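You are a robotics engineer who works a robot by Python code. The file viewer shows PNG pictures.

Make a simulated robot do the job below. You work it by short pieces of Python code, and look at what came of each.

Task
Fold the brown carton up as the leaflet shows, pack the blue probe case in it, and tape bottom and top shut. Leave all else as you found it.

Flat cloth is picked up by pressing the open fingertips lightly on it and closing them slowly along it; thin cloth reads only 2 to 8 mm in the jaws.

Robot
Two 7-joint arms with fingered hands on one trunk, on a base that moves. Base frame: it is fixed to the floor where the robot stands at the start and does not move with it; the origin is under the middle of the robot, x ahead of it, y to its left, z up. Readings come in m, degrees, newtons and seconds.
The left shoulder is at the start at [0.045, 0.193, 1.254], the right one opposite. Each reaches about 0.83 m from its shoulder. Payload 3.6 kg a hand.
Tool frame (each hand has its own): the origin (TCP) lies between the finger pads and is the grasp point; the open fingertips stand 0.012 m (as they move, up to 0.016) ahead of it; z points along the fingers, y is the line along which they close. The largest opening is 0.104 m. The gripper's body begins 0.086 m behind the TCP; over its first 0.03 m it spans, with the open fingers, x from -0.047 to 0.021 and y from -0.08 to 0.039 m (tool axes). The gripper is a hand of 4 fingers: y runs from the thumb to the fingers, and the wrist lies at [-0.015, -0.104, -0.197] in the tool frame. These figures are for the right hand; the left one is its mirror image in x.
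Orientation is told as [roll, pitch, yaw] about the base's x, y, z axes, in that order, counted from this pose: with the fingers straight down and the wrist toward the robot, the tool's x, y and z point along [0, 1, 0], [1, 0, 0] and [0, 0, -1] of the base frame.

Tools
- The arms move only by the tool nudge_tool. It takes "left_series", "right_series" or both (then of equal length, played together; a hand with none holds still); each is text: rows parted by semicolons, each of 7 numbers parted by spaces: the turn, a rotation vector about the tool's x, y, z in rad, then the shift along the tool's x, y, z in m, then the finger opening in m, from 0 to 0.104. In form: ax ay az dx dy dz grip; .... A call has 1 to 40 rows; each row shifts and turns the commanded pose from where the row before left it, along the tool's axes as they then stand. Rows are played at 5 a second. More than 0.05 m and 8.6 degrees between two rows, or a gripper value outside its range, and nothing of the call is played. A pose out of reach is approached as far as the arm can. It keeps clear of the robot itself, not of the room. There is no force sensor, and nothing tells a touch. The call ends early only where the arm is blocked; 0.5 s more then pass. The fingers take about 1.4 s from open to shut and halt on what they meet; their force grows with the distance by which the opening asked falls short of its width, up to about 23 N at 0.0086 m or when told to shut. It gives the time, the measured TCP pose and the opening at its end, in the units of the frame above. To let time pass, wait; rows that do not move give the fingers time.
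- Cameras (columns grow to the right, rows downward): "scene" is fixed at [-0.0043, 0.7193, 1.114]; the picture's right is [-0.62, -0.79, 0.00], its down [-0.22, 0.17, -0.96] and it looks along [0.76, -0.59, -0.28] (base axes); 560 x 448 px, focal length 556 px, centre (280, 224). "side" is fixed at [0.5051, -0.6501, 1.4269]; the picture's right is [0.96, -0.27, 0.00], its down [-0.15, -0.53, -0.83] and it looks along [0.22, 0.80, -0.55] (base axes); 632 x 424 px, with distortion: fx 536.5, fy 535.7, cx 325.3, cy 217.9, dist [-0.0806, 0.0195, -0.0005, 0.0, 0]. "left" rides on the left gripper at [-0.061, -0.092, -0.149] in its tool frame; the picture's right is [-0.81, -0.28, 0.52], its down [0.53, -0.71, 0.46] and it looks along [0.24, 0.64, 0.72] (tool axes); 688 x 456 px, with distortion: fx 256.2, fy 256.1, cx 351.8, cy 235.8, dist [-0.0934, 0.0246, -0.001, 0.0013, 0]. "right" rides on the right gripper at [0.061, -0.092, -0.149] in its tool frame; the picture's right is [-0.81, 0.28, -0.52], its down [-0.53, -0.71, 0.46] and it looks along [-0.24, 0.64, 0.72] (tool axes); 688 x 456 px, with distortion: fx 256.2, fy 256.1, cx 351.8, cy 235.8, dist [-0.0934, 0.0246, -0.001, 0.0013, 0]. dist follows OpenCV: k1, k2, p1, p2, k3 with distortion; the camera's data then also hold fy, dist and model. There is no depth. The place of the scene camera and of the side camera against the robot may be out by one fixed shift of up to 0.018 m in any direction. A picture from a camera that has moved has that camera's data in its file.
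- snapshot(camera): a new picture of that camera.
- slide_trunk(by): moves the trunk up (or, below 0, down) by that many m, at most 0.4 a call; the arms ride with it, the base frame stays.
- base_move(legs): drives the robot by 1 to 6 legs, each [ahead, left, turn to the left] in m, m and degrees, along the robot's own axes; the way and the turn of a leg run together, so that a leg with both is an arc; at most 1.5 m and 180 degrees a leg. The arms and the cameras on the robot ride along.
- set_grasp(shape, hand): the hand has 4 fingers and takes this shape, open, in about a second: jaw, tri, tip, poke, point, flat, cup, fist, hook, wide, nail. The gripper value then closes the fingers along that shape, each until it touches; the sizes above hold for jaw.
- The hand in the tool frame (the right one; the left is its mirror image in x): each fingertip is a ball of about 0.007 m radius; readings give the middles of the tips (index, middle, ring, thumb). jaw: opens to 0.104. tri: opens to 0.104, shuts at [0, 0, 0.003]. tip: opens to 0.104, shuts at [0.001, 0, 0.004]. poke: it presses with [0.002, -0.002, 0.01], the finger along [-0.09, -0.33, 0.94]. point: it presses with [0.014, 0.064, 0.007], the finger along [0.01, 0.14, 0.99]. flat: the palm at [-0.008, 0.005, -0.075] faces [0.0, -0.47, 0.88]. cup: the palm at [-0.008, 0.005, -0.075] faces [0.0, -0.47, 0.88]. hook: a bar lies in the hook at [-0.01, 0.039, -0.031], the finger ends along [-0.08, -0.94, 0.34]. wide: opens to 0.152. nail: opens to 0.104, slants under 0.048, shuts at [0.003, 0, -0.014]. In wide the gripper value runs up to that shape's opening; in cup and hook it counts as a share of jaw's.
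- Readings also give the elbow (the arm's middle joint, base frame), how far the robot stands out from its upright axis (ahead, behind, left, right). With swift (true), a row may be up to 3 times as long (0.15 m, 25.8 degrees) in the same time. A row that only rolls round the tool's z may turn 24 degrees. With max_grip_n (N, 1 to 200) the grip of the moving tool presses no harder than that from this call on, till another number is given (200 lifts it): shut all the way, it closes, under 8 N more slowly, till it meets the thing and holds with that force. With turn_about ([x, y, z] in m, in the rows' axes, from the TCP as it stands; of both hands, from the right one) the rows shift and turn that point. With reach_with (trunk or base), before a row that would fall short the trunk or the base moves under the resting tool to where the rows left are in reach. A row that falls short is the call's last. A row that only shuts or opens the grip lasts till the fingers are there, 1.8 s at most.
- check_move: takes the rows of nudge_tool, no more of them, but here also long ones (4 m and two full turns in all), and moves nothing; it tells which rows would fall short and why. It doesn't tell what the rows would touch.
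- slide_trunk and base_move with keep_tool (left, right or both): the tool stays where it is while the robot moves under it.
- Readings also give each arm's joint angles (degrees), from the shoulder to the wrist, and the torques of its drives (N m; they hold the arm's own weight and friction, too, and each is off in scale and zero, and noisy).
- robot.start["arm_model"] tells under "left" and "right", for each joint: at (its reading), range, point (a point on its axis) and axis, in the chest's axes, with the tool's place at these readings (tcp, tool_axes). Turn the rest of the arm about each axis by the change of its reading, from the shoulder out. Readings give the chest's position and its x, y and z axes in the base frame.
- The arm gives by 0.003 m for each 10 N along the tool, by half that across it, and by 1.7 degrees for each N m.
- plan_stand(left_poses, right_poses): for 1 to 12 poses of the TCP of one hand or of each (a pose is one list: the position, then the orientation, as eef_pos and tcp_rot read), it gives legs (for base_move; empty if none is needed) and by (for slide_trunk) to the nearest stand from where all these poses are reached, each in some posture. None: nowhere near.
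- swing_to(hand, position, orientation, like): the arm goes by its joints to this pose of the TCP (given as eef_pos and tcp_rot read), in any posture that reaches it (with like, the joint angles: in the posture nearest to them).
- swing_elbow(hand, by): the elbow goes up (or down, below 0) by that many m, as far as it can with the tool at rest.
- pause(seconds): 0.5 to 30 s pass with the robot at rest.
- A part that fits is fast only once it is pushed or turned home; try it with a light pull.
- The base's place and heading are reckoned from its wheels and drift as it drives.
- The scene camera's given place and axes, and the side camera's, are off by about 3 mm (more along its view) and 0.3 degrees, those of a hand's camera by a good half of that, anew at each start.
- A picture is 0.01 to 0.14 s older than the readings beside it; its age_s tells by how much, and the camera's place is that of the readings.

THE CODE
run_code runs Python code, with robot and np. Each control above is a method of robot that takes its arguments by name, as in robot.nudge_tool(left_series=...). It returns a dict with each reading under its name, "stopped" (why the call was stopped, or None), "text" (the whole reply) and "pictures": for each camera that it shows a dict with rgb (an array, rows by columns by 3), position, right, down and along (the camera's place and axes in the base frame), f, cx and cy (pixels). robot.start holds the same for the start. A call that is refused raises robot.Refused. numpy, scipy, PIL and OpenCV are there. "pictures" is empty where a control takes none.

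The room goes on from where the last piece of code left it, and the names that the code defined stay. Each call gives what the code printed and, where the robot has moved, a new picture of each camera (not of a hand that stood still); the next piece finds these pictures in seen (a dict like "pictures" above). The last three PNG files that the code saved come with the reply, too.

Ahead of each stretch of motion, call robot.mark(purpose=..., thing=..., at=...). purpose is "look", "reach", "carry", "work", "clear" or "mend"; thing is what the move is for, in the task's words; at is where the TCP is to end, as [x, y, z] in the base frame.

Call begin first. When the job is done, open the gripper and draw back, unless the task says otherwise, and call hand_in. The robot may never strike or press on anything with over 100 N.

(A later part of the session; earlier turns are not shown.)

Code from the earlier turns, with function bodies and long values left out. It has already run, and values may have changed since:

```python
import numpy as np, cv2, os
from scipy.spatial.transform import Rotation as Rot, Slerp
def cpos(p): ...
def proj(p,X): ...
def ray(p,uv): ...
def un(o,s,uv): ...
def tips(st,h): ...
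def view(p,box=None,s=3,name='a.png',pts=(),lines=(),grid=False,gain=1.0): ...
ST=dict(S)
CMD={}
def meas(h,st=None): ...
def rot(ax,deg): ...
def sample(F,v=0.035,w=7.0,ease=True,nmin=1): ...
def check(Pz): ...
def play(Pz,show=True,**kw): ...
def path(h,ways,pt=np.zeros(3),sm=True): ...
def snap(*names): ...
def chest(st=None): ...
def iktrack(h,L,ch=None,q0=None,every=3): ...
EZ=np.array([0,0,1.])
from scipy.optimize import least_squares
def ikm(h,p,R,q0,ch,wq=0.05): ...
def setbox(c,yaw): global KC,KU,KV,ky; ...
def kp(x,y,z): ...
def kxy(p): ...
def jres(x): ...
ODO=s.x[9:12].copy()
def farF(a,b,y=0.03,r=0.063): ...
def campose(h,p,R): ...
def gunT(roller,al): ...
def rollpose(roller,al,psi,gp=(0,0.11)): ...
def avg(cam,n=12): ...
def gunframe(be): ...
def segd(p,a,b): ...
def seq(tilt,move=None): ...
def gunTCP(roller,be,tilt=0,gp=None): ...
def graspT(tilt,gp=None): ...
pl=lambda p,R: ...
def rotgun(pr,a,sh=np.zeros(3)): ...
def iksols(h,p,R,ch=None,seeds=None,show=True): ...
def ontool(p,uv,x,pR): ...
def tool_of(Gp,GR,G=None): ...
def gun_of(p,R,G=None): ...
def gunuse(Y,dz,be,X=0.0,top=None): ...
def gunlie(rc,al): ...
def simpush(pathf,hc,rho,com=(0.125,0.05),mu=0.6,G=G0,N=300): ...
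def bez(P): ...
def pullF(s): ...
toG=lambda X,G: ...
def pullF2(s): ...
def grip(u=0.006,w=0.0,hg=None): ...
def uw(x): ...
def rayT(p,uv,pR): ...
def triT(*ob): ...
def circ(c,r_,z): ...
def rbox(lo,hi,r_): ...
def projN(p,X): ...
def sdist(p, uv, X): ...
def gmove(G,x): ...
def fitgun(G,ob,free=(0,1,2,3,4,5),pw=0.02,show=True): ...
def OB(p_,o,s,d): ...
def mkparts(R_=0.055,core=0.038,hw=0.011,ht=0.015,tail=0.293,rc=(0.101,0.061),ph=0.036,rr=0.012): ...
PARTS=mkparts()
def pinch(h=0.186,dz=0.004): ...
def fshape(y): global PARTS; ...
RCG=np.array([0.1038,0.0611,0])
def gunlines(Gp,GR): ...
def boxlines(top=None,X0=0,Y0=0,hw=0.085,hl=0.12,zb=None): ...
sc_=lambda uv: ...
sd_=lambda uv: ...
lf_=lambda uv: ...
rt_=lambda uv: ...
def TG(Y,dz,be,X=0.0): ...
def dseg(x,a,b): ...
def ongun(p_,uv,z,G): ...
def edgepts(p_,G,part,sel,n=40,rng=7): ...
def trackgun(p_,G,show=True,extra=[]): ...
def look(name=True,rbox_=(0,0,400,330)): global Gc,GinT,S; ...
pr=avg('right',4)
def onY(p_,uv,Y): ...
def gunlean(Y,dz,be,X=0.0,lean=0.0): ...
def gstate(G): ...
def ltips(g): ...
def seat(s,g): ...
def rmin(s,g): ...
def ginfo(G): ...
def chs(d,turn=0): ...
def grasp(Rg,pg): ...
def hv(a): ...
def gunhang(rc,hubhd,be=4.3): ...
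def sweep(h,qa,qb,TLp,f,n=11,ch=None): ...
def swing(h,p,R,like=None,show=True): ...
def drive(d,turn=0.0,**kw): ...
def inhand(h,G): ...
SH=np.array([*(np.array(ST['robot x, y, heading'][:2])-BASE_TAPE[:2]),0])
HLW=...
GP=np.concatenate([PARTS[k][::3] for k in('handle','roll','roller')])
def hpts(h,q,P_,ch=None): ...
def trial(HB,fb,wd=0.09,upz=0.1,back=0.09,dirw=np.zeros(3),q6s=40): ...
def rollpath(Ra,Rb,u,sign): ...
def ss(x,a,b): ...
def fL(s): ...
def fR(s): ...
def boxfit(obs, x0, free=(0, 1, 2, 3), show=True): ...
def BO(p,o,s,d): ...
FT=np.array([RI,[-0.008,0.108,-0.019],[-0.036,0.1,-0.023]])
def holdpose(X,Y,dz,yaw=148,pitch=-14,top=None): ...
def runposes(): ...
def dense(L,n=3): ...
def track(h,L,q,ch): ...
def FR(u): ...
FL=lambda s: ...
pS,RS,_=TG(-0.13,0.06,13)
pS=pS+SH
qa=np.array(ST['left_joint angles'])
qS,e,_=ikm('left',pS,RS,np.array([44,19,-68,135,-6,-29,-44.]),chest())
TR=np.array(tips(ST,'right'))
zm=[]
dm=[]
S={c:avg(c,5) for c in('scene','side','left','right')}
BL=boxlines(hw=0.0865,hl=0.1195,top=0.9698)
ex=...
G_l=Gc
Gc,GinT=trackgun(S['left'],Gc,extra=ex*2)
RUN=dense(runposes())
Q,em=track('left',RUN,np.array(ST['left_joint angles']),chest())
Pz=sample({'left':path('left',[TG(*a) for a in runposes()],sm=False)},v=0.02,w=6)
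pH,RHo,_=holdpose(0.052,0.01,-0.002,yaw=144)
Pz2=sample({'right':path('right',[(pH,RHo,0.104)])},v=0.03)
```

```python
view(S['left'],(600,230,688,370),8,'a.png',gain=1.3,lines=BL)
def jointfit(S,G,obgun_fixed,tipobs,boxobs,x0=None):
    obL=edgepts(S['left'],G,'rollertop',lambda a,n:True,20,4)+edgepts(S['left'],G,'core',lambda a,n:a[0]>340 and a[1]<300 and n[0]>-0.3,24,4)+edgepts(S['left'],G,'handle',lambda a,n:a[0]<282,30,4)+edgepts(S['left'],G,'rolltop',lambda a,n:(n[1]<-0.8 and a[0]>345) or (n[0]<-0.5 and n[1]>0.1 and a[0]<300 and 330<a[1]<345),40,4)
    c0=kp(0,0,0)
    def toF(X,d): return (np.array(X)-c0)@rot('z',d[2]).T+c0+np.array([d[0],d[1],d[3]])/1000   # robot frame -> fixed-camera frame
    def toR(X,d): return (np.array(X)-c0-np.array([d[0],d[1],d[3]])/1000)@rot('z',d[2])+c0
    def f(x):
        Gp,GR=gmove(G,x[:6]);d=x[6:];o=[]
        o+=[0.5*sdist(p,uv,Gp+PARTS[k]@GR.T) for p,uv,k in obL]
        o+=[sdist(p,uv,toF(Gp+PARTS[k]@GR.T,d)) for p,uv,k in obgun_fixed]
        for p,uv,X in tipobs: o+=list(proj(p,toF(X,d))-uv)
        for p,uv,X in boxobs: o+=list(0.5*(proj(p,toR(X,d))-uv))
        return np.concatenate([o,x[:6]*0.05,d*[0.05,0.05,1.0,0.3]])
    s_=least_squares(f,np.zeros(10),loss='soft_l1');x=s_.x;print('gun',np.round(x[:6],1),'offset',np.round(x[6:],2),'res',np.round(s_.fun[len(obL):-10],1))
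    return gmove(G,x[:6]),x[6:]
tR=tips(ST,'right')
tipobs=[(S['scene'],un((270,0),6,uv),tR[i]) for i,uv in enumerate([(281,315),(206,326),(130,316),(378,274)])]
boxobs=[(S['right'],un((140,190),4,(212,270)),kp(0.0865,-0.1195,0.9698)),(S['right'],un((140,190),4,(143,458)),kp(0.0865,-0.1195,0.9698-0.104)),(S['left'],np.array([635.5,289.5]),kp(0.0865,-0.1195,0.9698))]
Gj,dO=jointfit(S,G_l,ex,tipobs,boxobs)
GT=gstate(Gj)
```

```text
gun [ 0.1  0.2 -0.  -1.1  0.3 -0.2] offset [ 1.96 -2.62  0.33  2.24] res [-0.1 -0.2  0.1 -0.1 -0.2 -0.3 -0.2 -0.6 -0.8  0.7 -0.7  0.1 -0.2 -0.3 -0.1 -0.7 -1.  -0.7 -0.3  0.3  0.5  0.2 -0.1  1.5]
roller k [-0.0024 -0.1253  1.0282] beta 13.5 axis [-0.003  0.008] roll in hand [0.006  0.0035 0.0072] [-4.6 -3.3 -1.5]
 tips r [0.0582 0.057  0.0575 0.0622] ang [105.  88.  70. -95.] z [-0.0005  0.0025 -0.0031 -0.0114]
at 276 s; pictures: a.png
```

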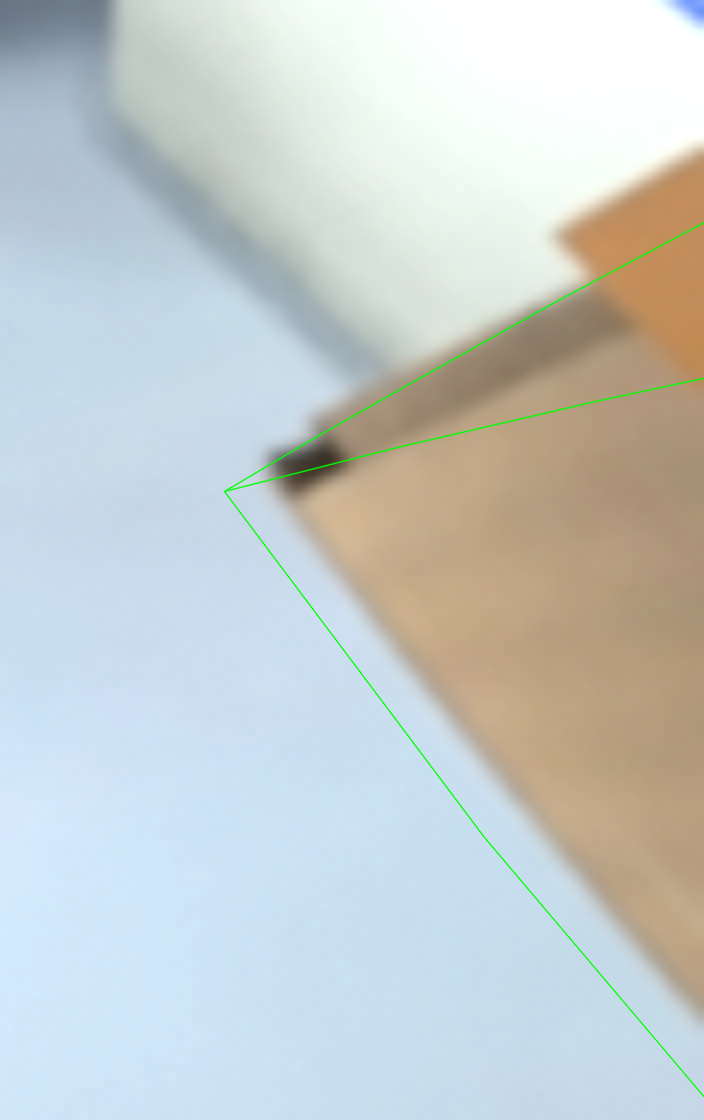

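```python
def applyoff(d):
    global ODO
    c0=kp(0,0,0);c=np.array([0.164,0.043,0]);M=rot('z',-d[2]);dd=np.array([d[0],d[1],0])/1000
    t=M@(c+np.array([ODO[0],ODO[1],0])-c0-dd)+c0-c;ODO=np.array([t[0],t[1],ODO[2]-np.radians(d[2])])
    setbox((c0-M@dd)[:2],ky-d[2])
applyoff(dO);ZL=0.9676;ZF=0.0022;GinT=GT;print(KC,ky,ODO)
pH,RHo,_=holdpose(0.052,0.0,-0.001,yaw=144);HOLD=(pH,RHo,0.104)
FR=path('right',[holdpose(0.07,-0.003,0.05,yaw=143),holdpose(0.053,0,0.015,yaw=144),HOLD])
FL=path('left',[TG(-0.146,0.035,12),TG(-0.15,-0.01,11),TG(-0.144,-0.055,11)])
Pz=sample({'left':FL,'right':FR},v=0.02,w=5)
robot.mark(purpose='work',thing='bottom of the carton',at=[float(x) for x in Pz['left'][-1][0]])
r=play(Pz)
def look2(sbox=(225,150,385,310),name=None):
    global S,Gc,GinT
    S=snap();Gc,GinT=trackgun(S['left'],gun_of(*meas('left')))
    c=gun_of(*CMD['left'][:2]);print('cmd roller k',np.round(kxy(c[0])-[0,0,ZL],4),'meas',np.round(kxy(Gc[0])-[0,0,ZL],4),'tqL',ST['left_joint torques'],'tqR',ST['right_joint torques'])
    BL=boxlines(hw=0.0865,hl=0.1195,top=ZL)
    view(S['left'],(400,130,688,456),3,'a.png',lines=gunlines(*Gc)[2:4]+BL,gain=1.5)
    view(S['side'],sbox,6,'b.png',gain=1.4,lines=[[x+EZ*ZF for x in L] for L in gunlines(*Gc)[2:4]+BL[:1]])
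look2()
print(np.round([kxy(t)-[0,0,ZL] for t in tips(ST,'right')],4))
```

```text
[0.6293 0.0637 0.    ] 1.073012075899563 [-0.0063  0.0025  0.0154]
t 279.8
left [ 0.6261 -0.1197  1.0181] [ 92.2  -9.3 -83.7] err mm [ 0.5 -0.9 -1.3] deg [0.2 0.3 0.5] gap 0.1008 q [82.9, 15.0, -120.9, 120.2, -61.7, -57.7, 29.9]
right [0.7586 0.0255 0.9233] [ -0.6 -15.5 145.7] err mm [-1.2  0.9  4.3] deg [1.3 0.9 0.5] gap 0.0001 q [86.2, 30.7, -75.9, 46.4, -53.4, 87.0, 76.7]
track 51 med res 0.55 in hand [-98.2 -57.8   5.7] roll [6.7 1.3 9. ] [-3.1 -3.6 -1.1] | roller k [-0.001  -0.1414  0.9122] axis k [ 0.032 -0.015] beta 10.4
cmd roller k [-0.0006 -0.141  -0.0543] meas [-0.001  -0.1414 -0.0554] tqL [11.4, -2.7, 7.99, 4.23, -1.49, -0.61, -0.02] tqR [12.21, 1.68, 0.87, 0.33, -1.98, -0.48, 0.0]
[[ 0.0497 -0.001   0.0053]
 [ 0.0551  0.0245  0.0064]
 [ 0.0752  0.0371  0.0054]
 [ 0.0696 -0.0495  0.0163]]
at 280 s; pictures: scene, right, left, side, a.png, b.png
```

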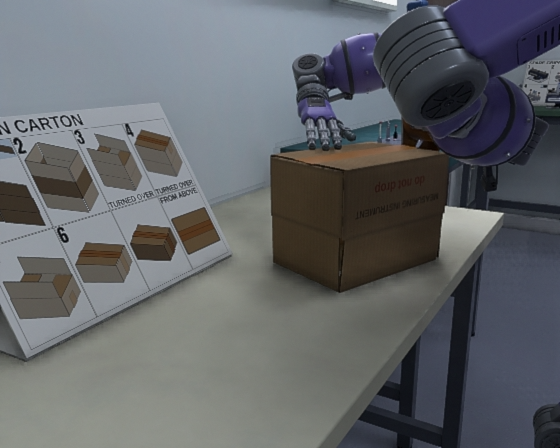

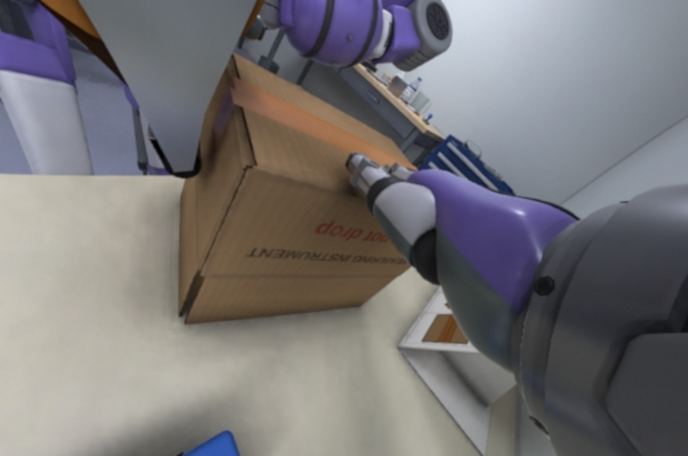

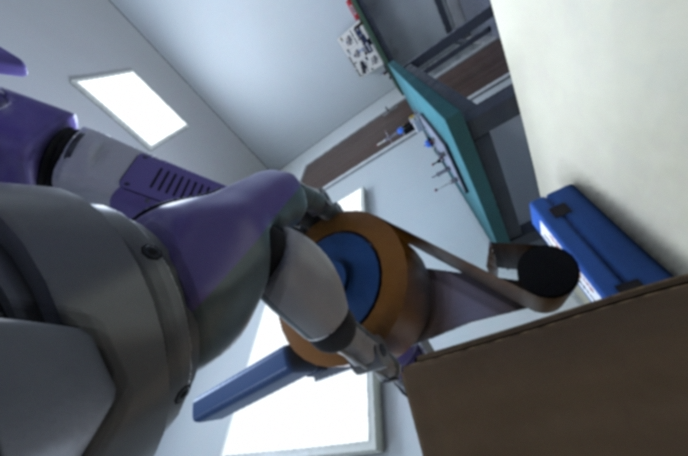

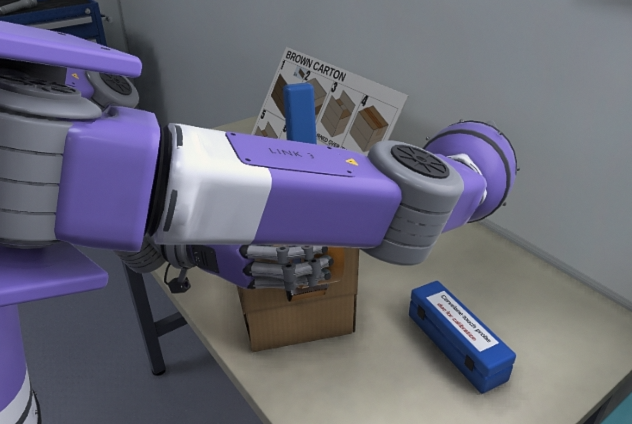

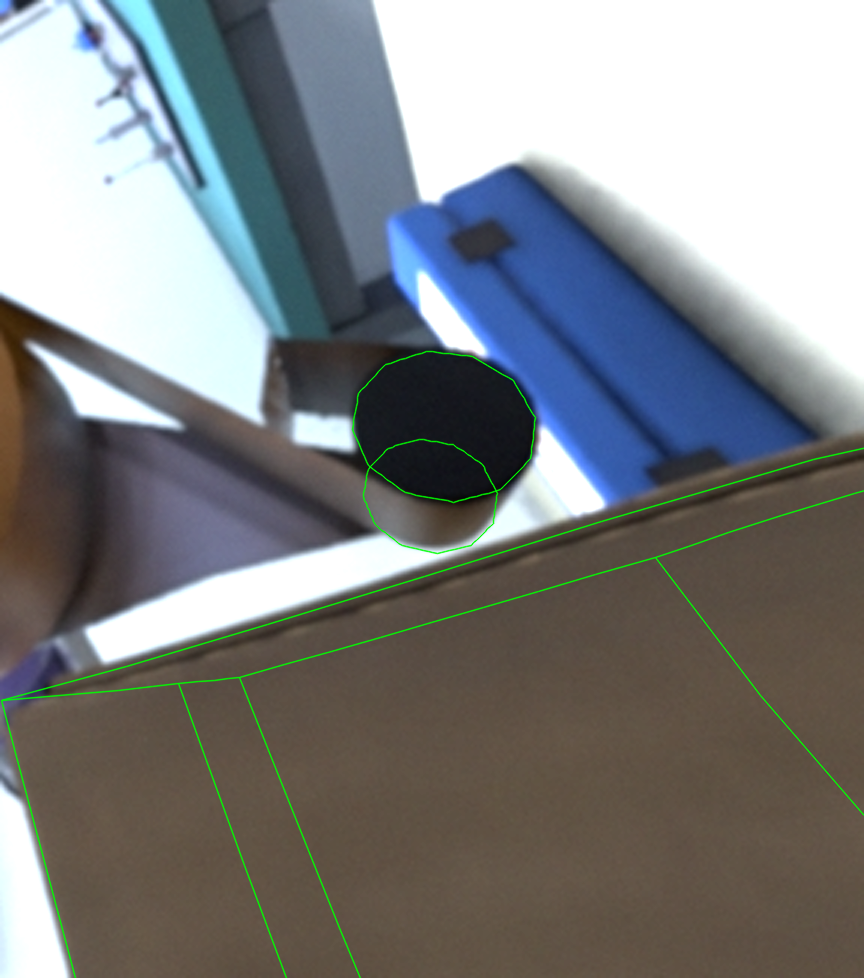

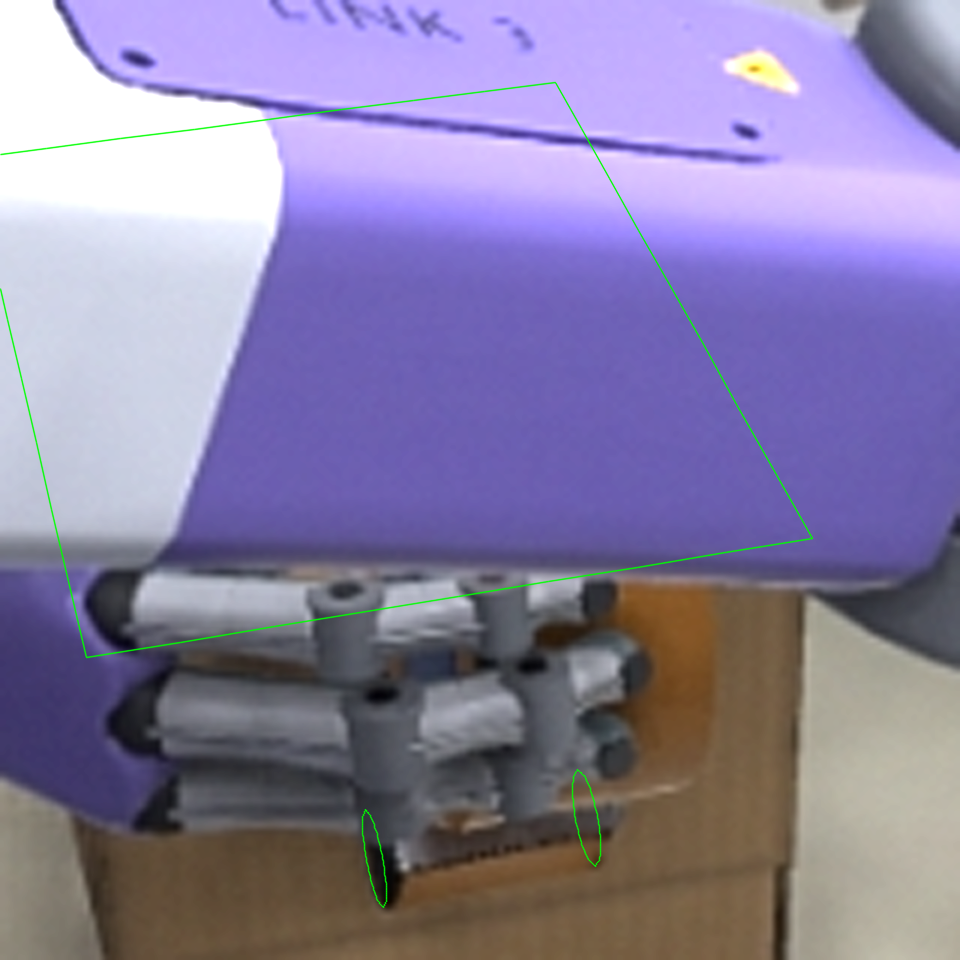

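```python
L=[TG(-0.137,-0.055,11),TG(-0.131,-0.055,11),TG(-0.128,-0.055,11),TG(-0.128,-0.053,11),TG(-0.128,-0.045,11),TG(-0.128,-0.035,11),TG(-0.1285,-0.025,11),TG(-0.1285,-0.018,11)]
robot.mark(purpose='work',thing='bottom of the carton',at=[float(x) for x in L[-1][0]])
r=play({'left':L})
look2((250,220,380,320))
view(S['right'],(100,20,320,240),4,'c.png',gain=1.4)
```

```text
t 281.9
left [ 0.6235 -0.1051  1.0568] [ 92.8 -10.2 -85.5] err mm [-0.3  0.4  1. ] deg [-0.3  0.2  0.2] gap 0.1009 q [87.6, 18.8, -119.0, 126.1, -59.3, -55.6, 30.2]
right [0.7589 0.0268 0.9241] [ -0.6 -15.8 145.6] err mm [-0.9  2.2  5.1] deg [1.5 1.2 0.4] gap 0.0961 q [86.3, 30.7, -75.8, 46.4, -53.2, 87.1, 76.8]
track 28 med res 0.56 in hand [-102.7  -51.6    5.3] roll [ 3.7  4.6 10.5] [-4.1 -5.1 -2.8] | roller k [-0.0006 -0.1354  0.947 ] axis k [-0.019 -0.025] beta 12.9
cmd roller k [ 0.0002 -0.1353 -0.0214] meas [-0.0006 -0.1354 -0.0206] tqL [11.73, 0.3, 8.41, 3.34, -1.58, -1.14, -0.33] tqR [12.32, 2.6, 0.34, 0.2, -2.77, -0.62, 0.01]
at 282 s; pictures: scene, right, left, side, a.png, b.png, c.png
```

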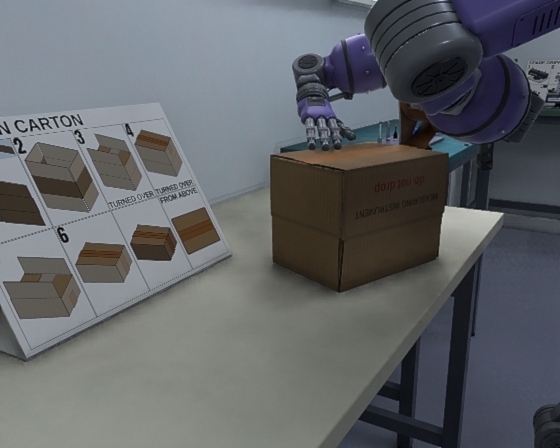

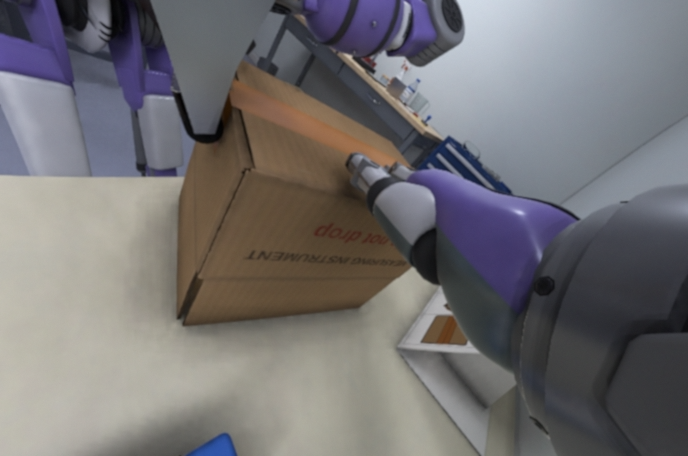

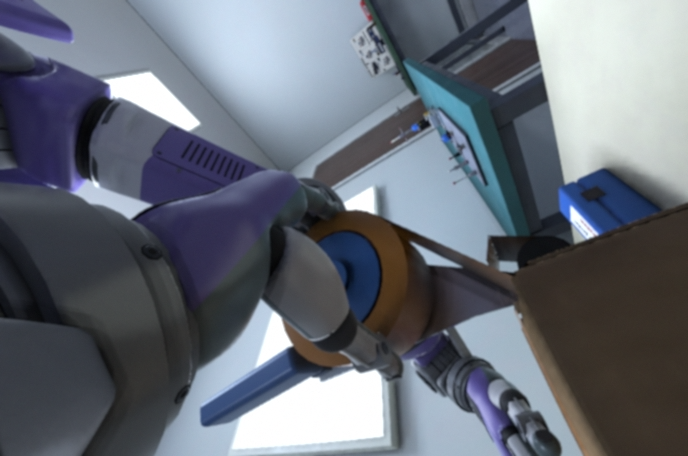

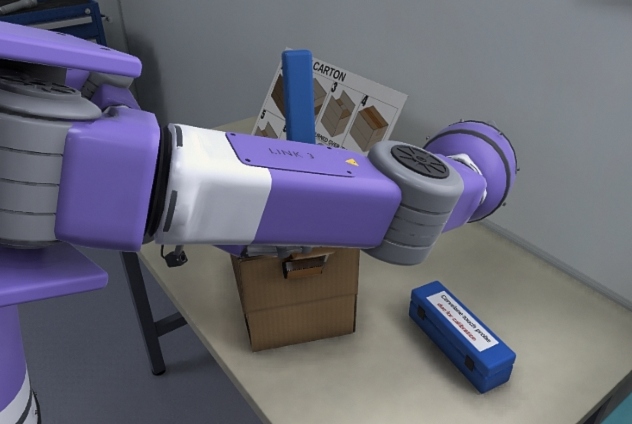

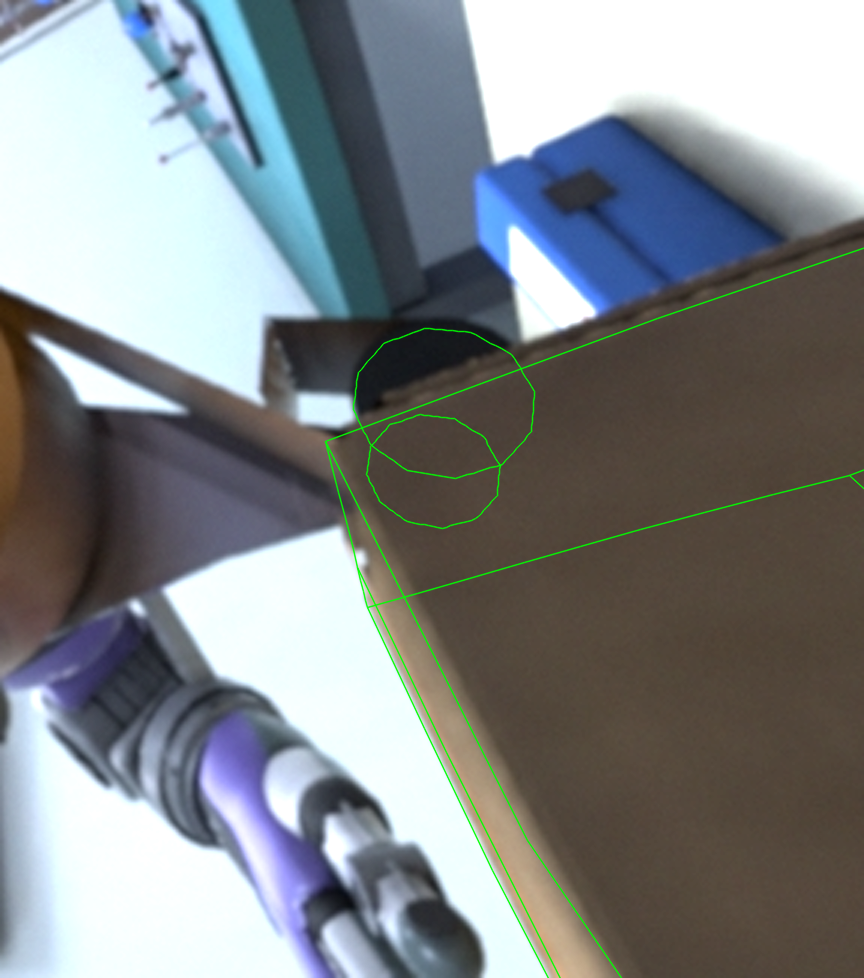

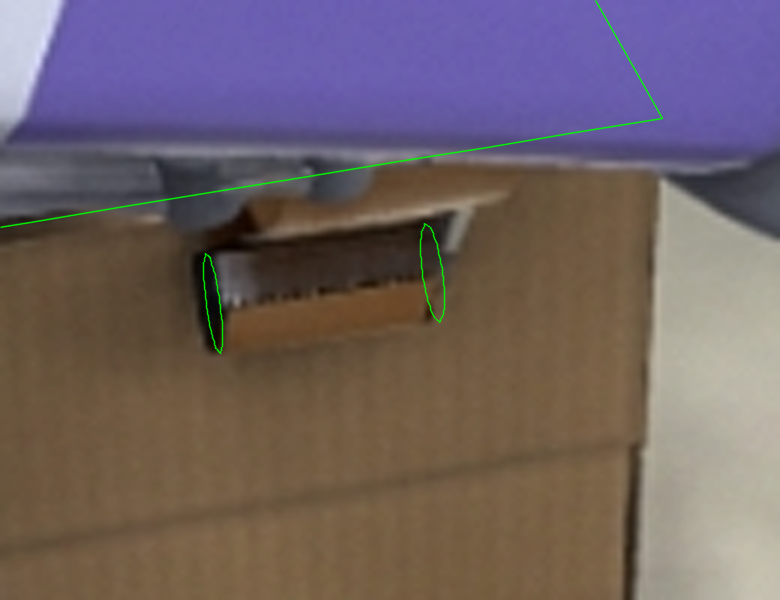

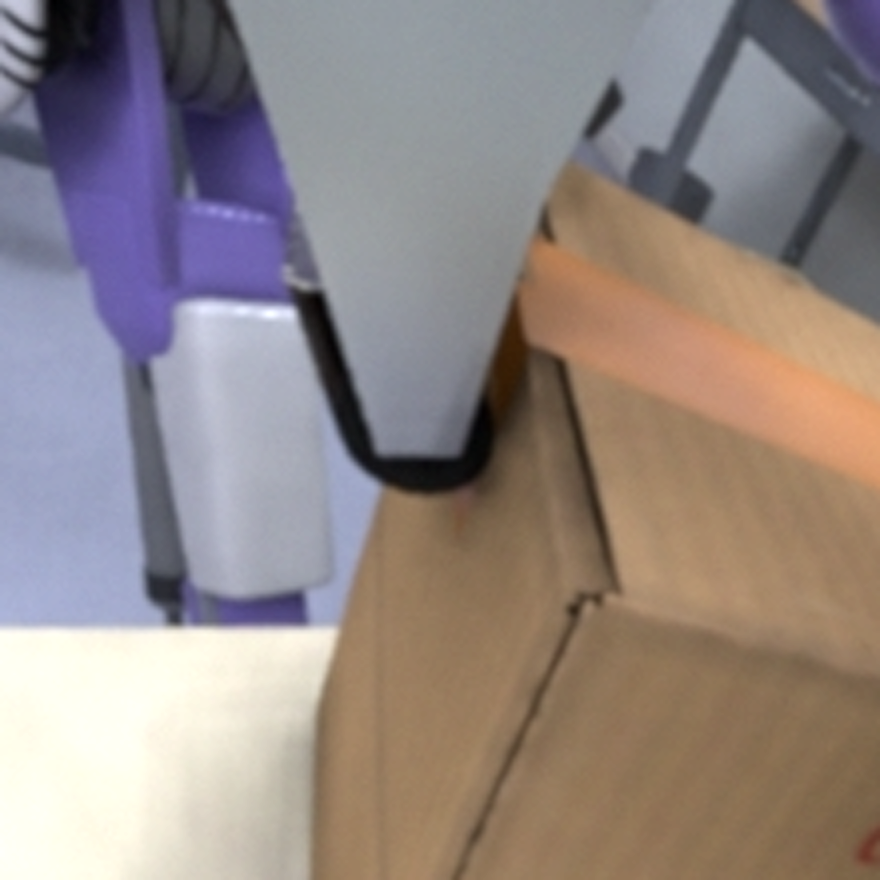

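```python
view(pr,(60,0,360,300),3,'a.png',gain=1.4)
A=avg('side',12);view(A,(265,235,345,305),12,'b.png',gain=1.7,lines=[[kp(x,-0.121,ZL+ZF+dz) for x in(-0.035,-0.028)] for dz in(-0.03,-0.042,-0.055,-0.07)])
B=avg('right',12);view(B,(160,80,260,200),9,'c.png',gain=1.5,pts=[kp(x,-0.121,ZL+dz) for x in(-0.024,0.024) for dz in(-0.042,-0.055)])
```

```text
0.7162591297607139
6.195578721266133
at 282 s; pictures: a.png, b.png, c.png
```

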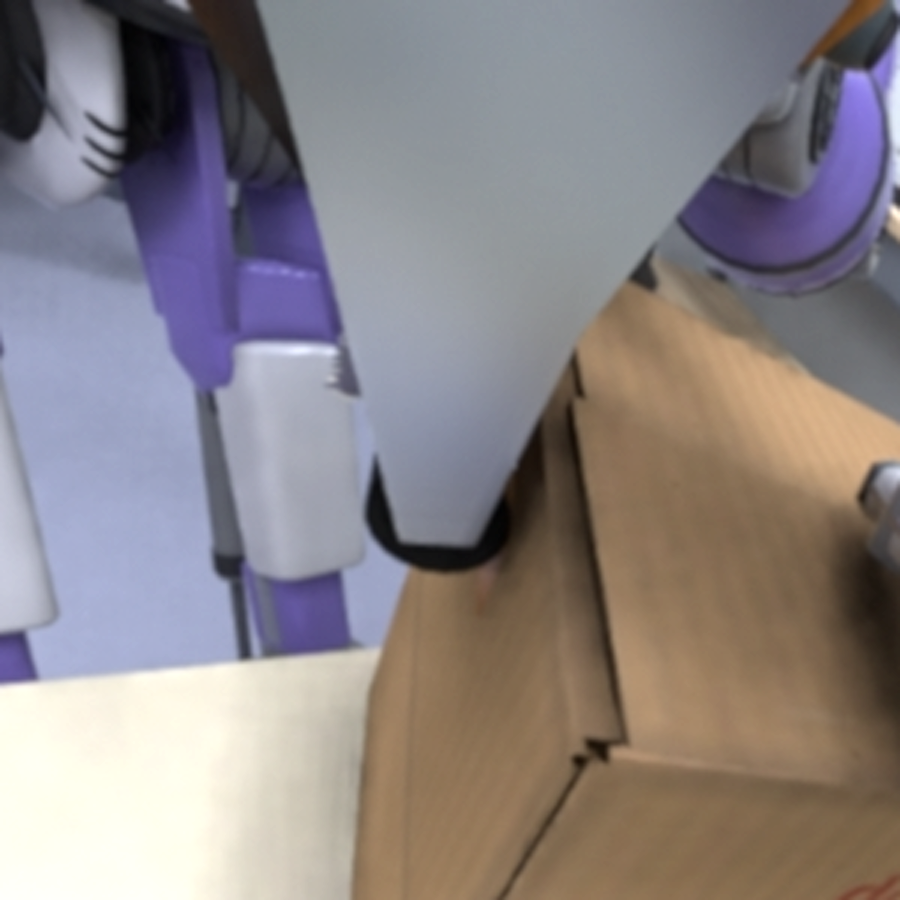

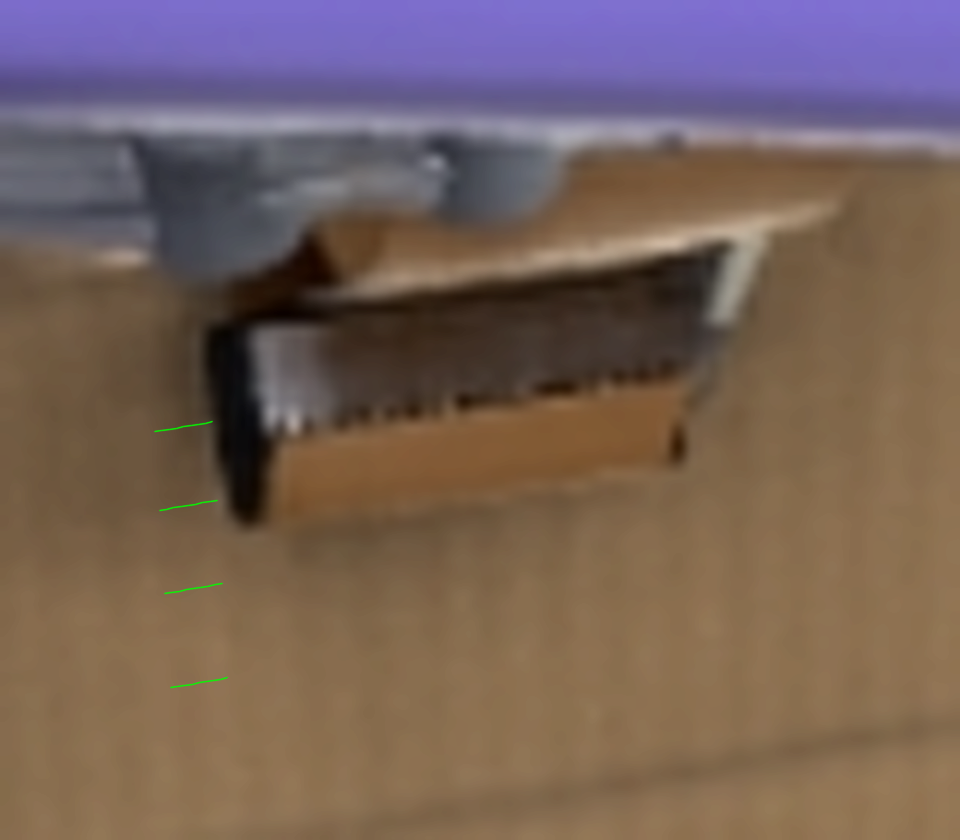

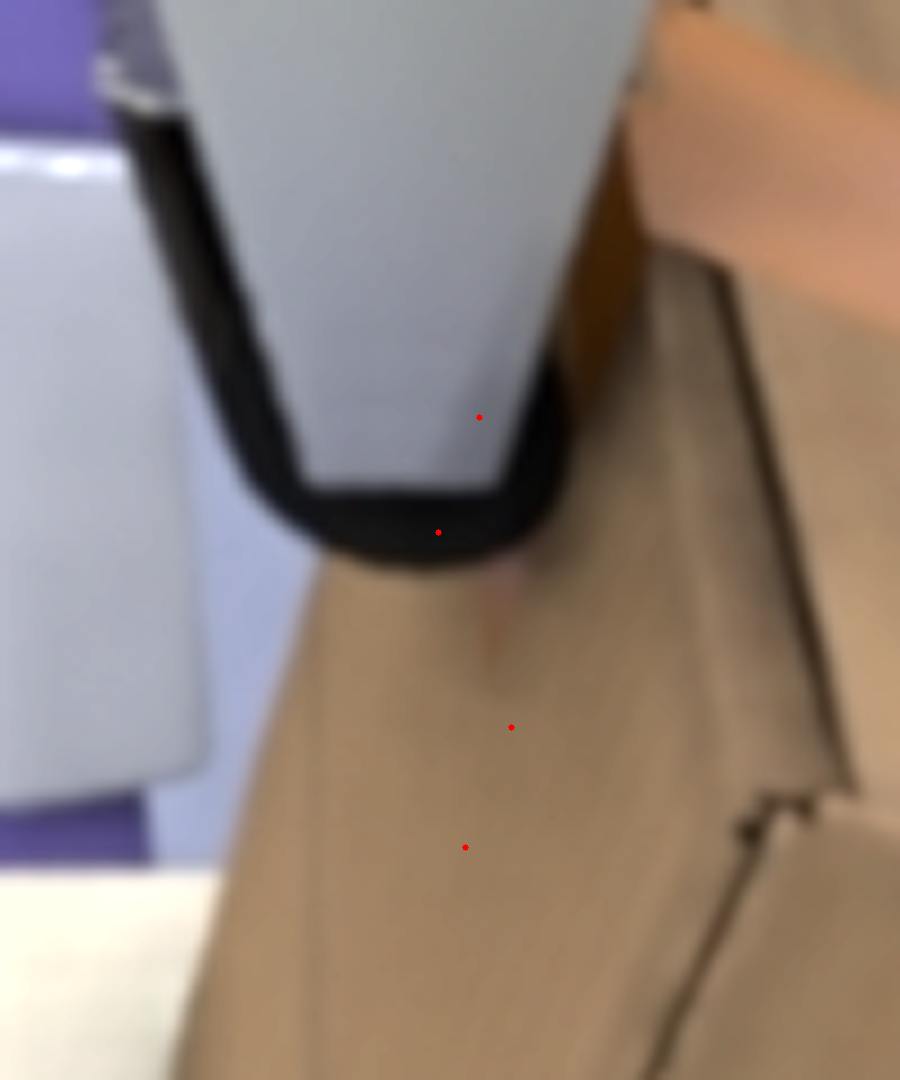

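```python
GinT=GT
L=[TG(-0.134,-0.02,11),TG(-0.139,-0.03,11),TG(-0.139,-0.046,11),TG(-0.137,-0.056,11)]
robot.mark(purpose='mend',thing='bottom of the carton',at=[float(x) for x in L[-1][0]])
r=play({'left':L})
look2((250,220,380,320))
view(S['right'],(100,20,320,240),4,'c.png',gain=1.4)
```

```text
t 283.2
left [ 0.6235 -0.1121  1.0185] [ 92.4  -9.3 -83.9] err mm [-2.  -0.3  0.1] deg [0.2 0.1 0.3] gap 0.1008 q [83.3, 16.1, -121.5, 120.1, -63.1, -57.5, 31.4]
right [0.7591 0.0268 0.9242] [ -0.7 -15.7 145.6] err mm [-0.7  2.2  5.2] deg [1.5 1.  0.3] gap 0.0961 q [86.1, 30.6, -75.8, 46.1, -53.2, 87.2, 76.6]
track 45 med res 0.64 in hand [-100.9  -50.3   13. ] roll [5.5 6.1 9.5] [-9.4 -3.3 -2.4] | roller k [ 0.0052 -0.1408  0.9114] axis k [-0.077  0.013] beta 11.5
cmd roller k [ 0.0075 -0.1411 -0.0564] meas [ 0.0052 -0.1408 -0.0562] tqL [11.73, -1.41, 8.08, 4.51, -1.42, -0.79, -0.16] tqR [11.78, 2.33, 0.18, 0.31, -2.58, -0.63, -0.05]
at 283 s; pictures: scene, left, side, a.png, b.png, c.png
```

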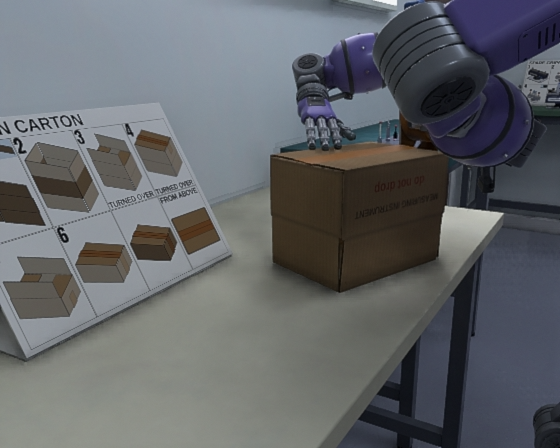

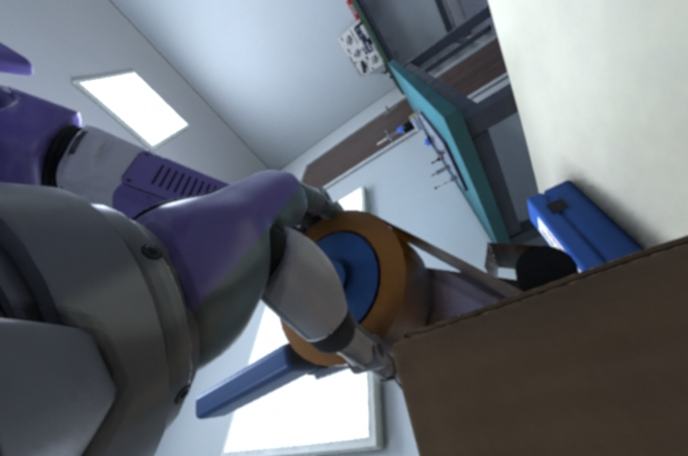

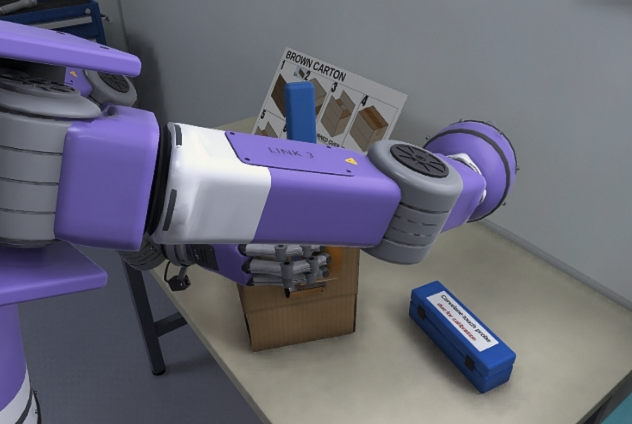

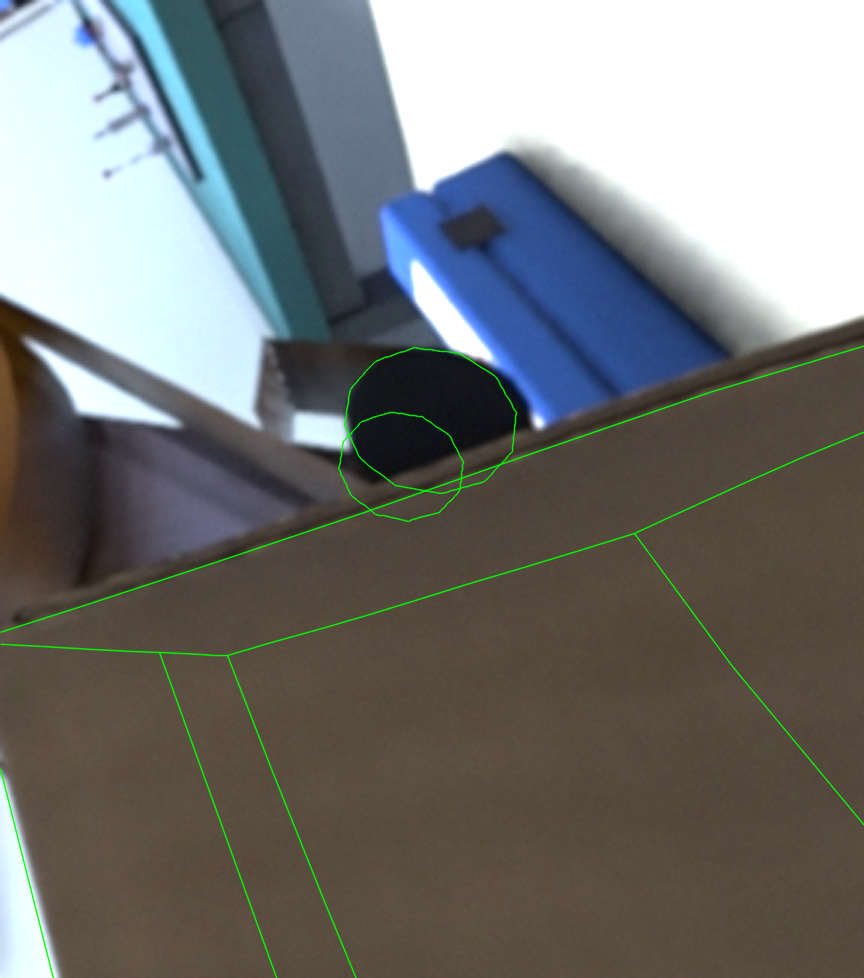

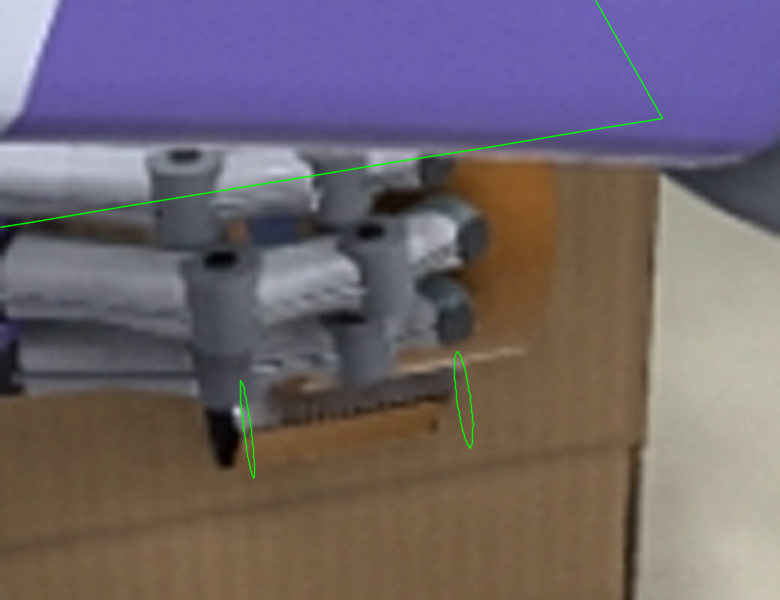

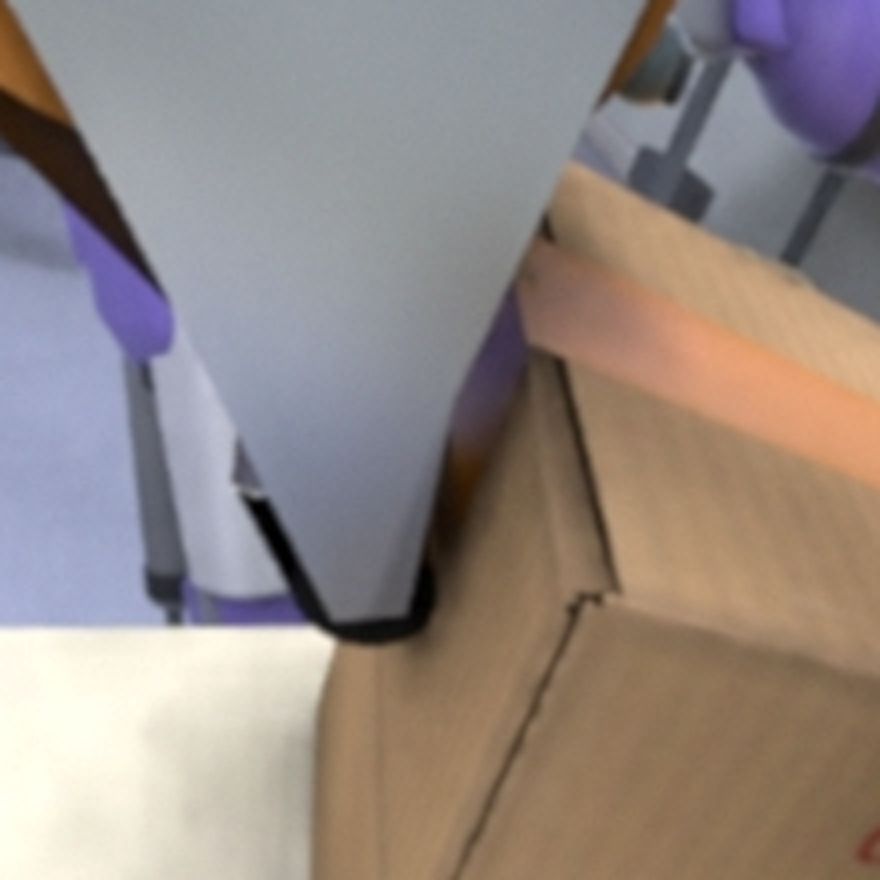

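```python
GinT=GT
def hidden(p_,uv,X,hw=0.0905,hl=0.124):
    o=kxy(cpos(p_));v=ray(p_,uv);v=np.array([v@KU,v@KV,v[2]]);lo=np.array([-hw,-hl,0.78]);hi=np.array([hw,hl,ZL+0.003])
    t0=(lo-o)/v;t1=(hi-o)/v;a=np.minimum(t0,t1).max();b=np.maximum(t0,t1).min()
    return a<b and 0<a<np.linalg.norm(X-cpos(p_))
def track2(p_,G,show=True,extra=[]):
    G0_=G
    for rng in(9,4):
        ob=[o for o in edgepts(p_,G,'rollertop',lambda a,n:True,24,rng) if not hidden(p_,o[1],G[0]-G[1][:,2]*0.026)]
        nr=len(ob)
        ob+=edgepts(p_,G,'core',lambda a,n:a[0]>340 and a[1]<300 and n[0]>-0.3,24,rng)
        ob+=edgepts(p_,G,'handle',lambda a,n:a[0]<282,30,rng)+edgepts(p_,G,'rolltop',lambda a,n:(n[1]<-0.8 and a[0]>345) or (n[0]<-0.5 and n[1]>0.1 and a[0]<300 and 330<a[1]<345),40,rng)
        def f(x):
            Gp,GR=gmove(G0_,x);return np.concatenate([[sdist(a,b,Gp+PARTS[k]@GR.T) for a,b,k in ob+extra],x*[0.3,0.3,0.5,1.5,0.4,0.2]])
        G=gmove(G0_,least_squares(f,np.zeros(6),loss='soft_l1').x)
    res=np.array([sdist(a,b,G[0]+PARTS[k]@G[1].T) for a,b,k in ob]);pN=meas('left');GT_=(pN[1].T@(G[0]-pN[0]),pN[1].T@G[1])
    if show: print('track',len(ob),nr,'res %.2f'%np.median(abs(res)),'roller in hand',np.round(GT_[0]*1000,1),'roll',np.round((GT_[0]+GT_[1]@RCG)*1000,1),np.round(np.degrees(Rot.from_matrix(GT_[1]).as_rotvec()),1),'| roller k',np.round((kxy(G[0])-[0,0,ZL])*1000,1),'axis',np.round([G[1][:,2]@KV,G[1][2,2]],3),'beta %.1f'%np.degrees(np.arctan2(G[1][:,0]@KV,G[1][2,0])))
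    return G,GT_
def look2(sbox=(225,150,385,310),rbox=(100,20,320,240),lbox=(400,130,688,456),cam='side'):
    global S,Gc,GTm
    S=snap();Gc,GTm=track2(S['left'],gun_of(*meas('left')))
    c=gun_of(*CMD['left'][:2]);print('cmd roller k',np.round((kxy(c[0])-[0,0,ZL])*1000,1),'tqL',ST['left_joint torques'],'tqR',ST['right_joint torques'])
    BL=boxlines(hw=0.0865,hl=0.1195,top=ZL)
    view(S['left'],lbox,3,'a.png',lines=gunlines(*Gc)[2:4]+BL[:1],gain=1.5)
    view(S[cam],sbox,int(900/(sbox[2]-sbox[0])),'b.png',gain=1.4,lines=[[x+EZ*ZF for x in L] for L in gunlines(*Gc)[2:4]])
    view(S['right'],rbox,4,'c.png',gain=1.4)
L=[TG(-0.131,-0.056,11),TG(-0.126,-0.056,11),TG(-0.123,-0.056,11),TG(-0.123,-0.0555,11),TG(-0.123,-0.054,11)]
robot.mark(purpose='work',thing='bottom of the carton',at=[float(x) for x in L[-1][0]])
r=play({'left':L})
look2((250,220,380,320))
```

```text
t 284.7
left [ 0.6241 -0.101   1.0208] [ 92.2 -10.3 -84.4] err mm [-1.1 -3.2  0.4] deg [-0.8  0.2 -0.2] gap 0.1002 q [84.0, 18.5, -121.4, 120.9, -65.0, -55.9, 34.3]
right [0.7583 0.0269 0.9255] [ -0.6 -15.7 145.4] err mm [-1.5  2.3  6.5] deg [1.4 1.1 0.2] gap 0.0961 q [86.2, 30.5, -75.8, 46.2, -53.2, 87.0, 76.9]
track 20 0 res 0.46 roller in hand [-101.3  -47.9    9.9] roll [ 5.4  7.9 12.5] [-4.6 -4.  -3. ] | roller k [   3.1 -134.5  -54.6] axis [-0.006 -0.014] beta 13.2
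cmd roller k [   0. -123.  -54.] tqL [12.67, 2.07, 8.16, 2.7, -1.05, -1.8, -0.54] tqR [12.24, 3.53, -0.18, -0.01, -3.06, -0.3, -0.04]
at 285 s; pictures: scene, left, side, a.png, b.png, c.png
```

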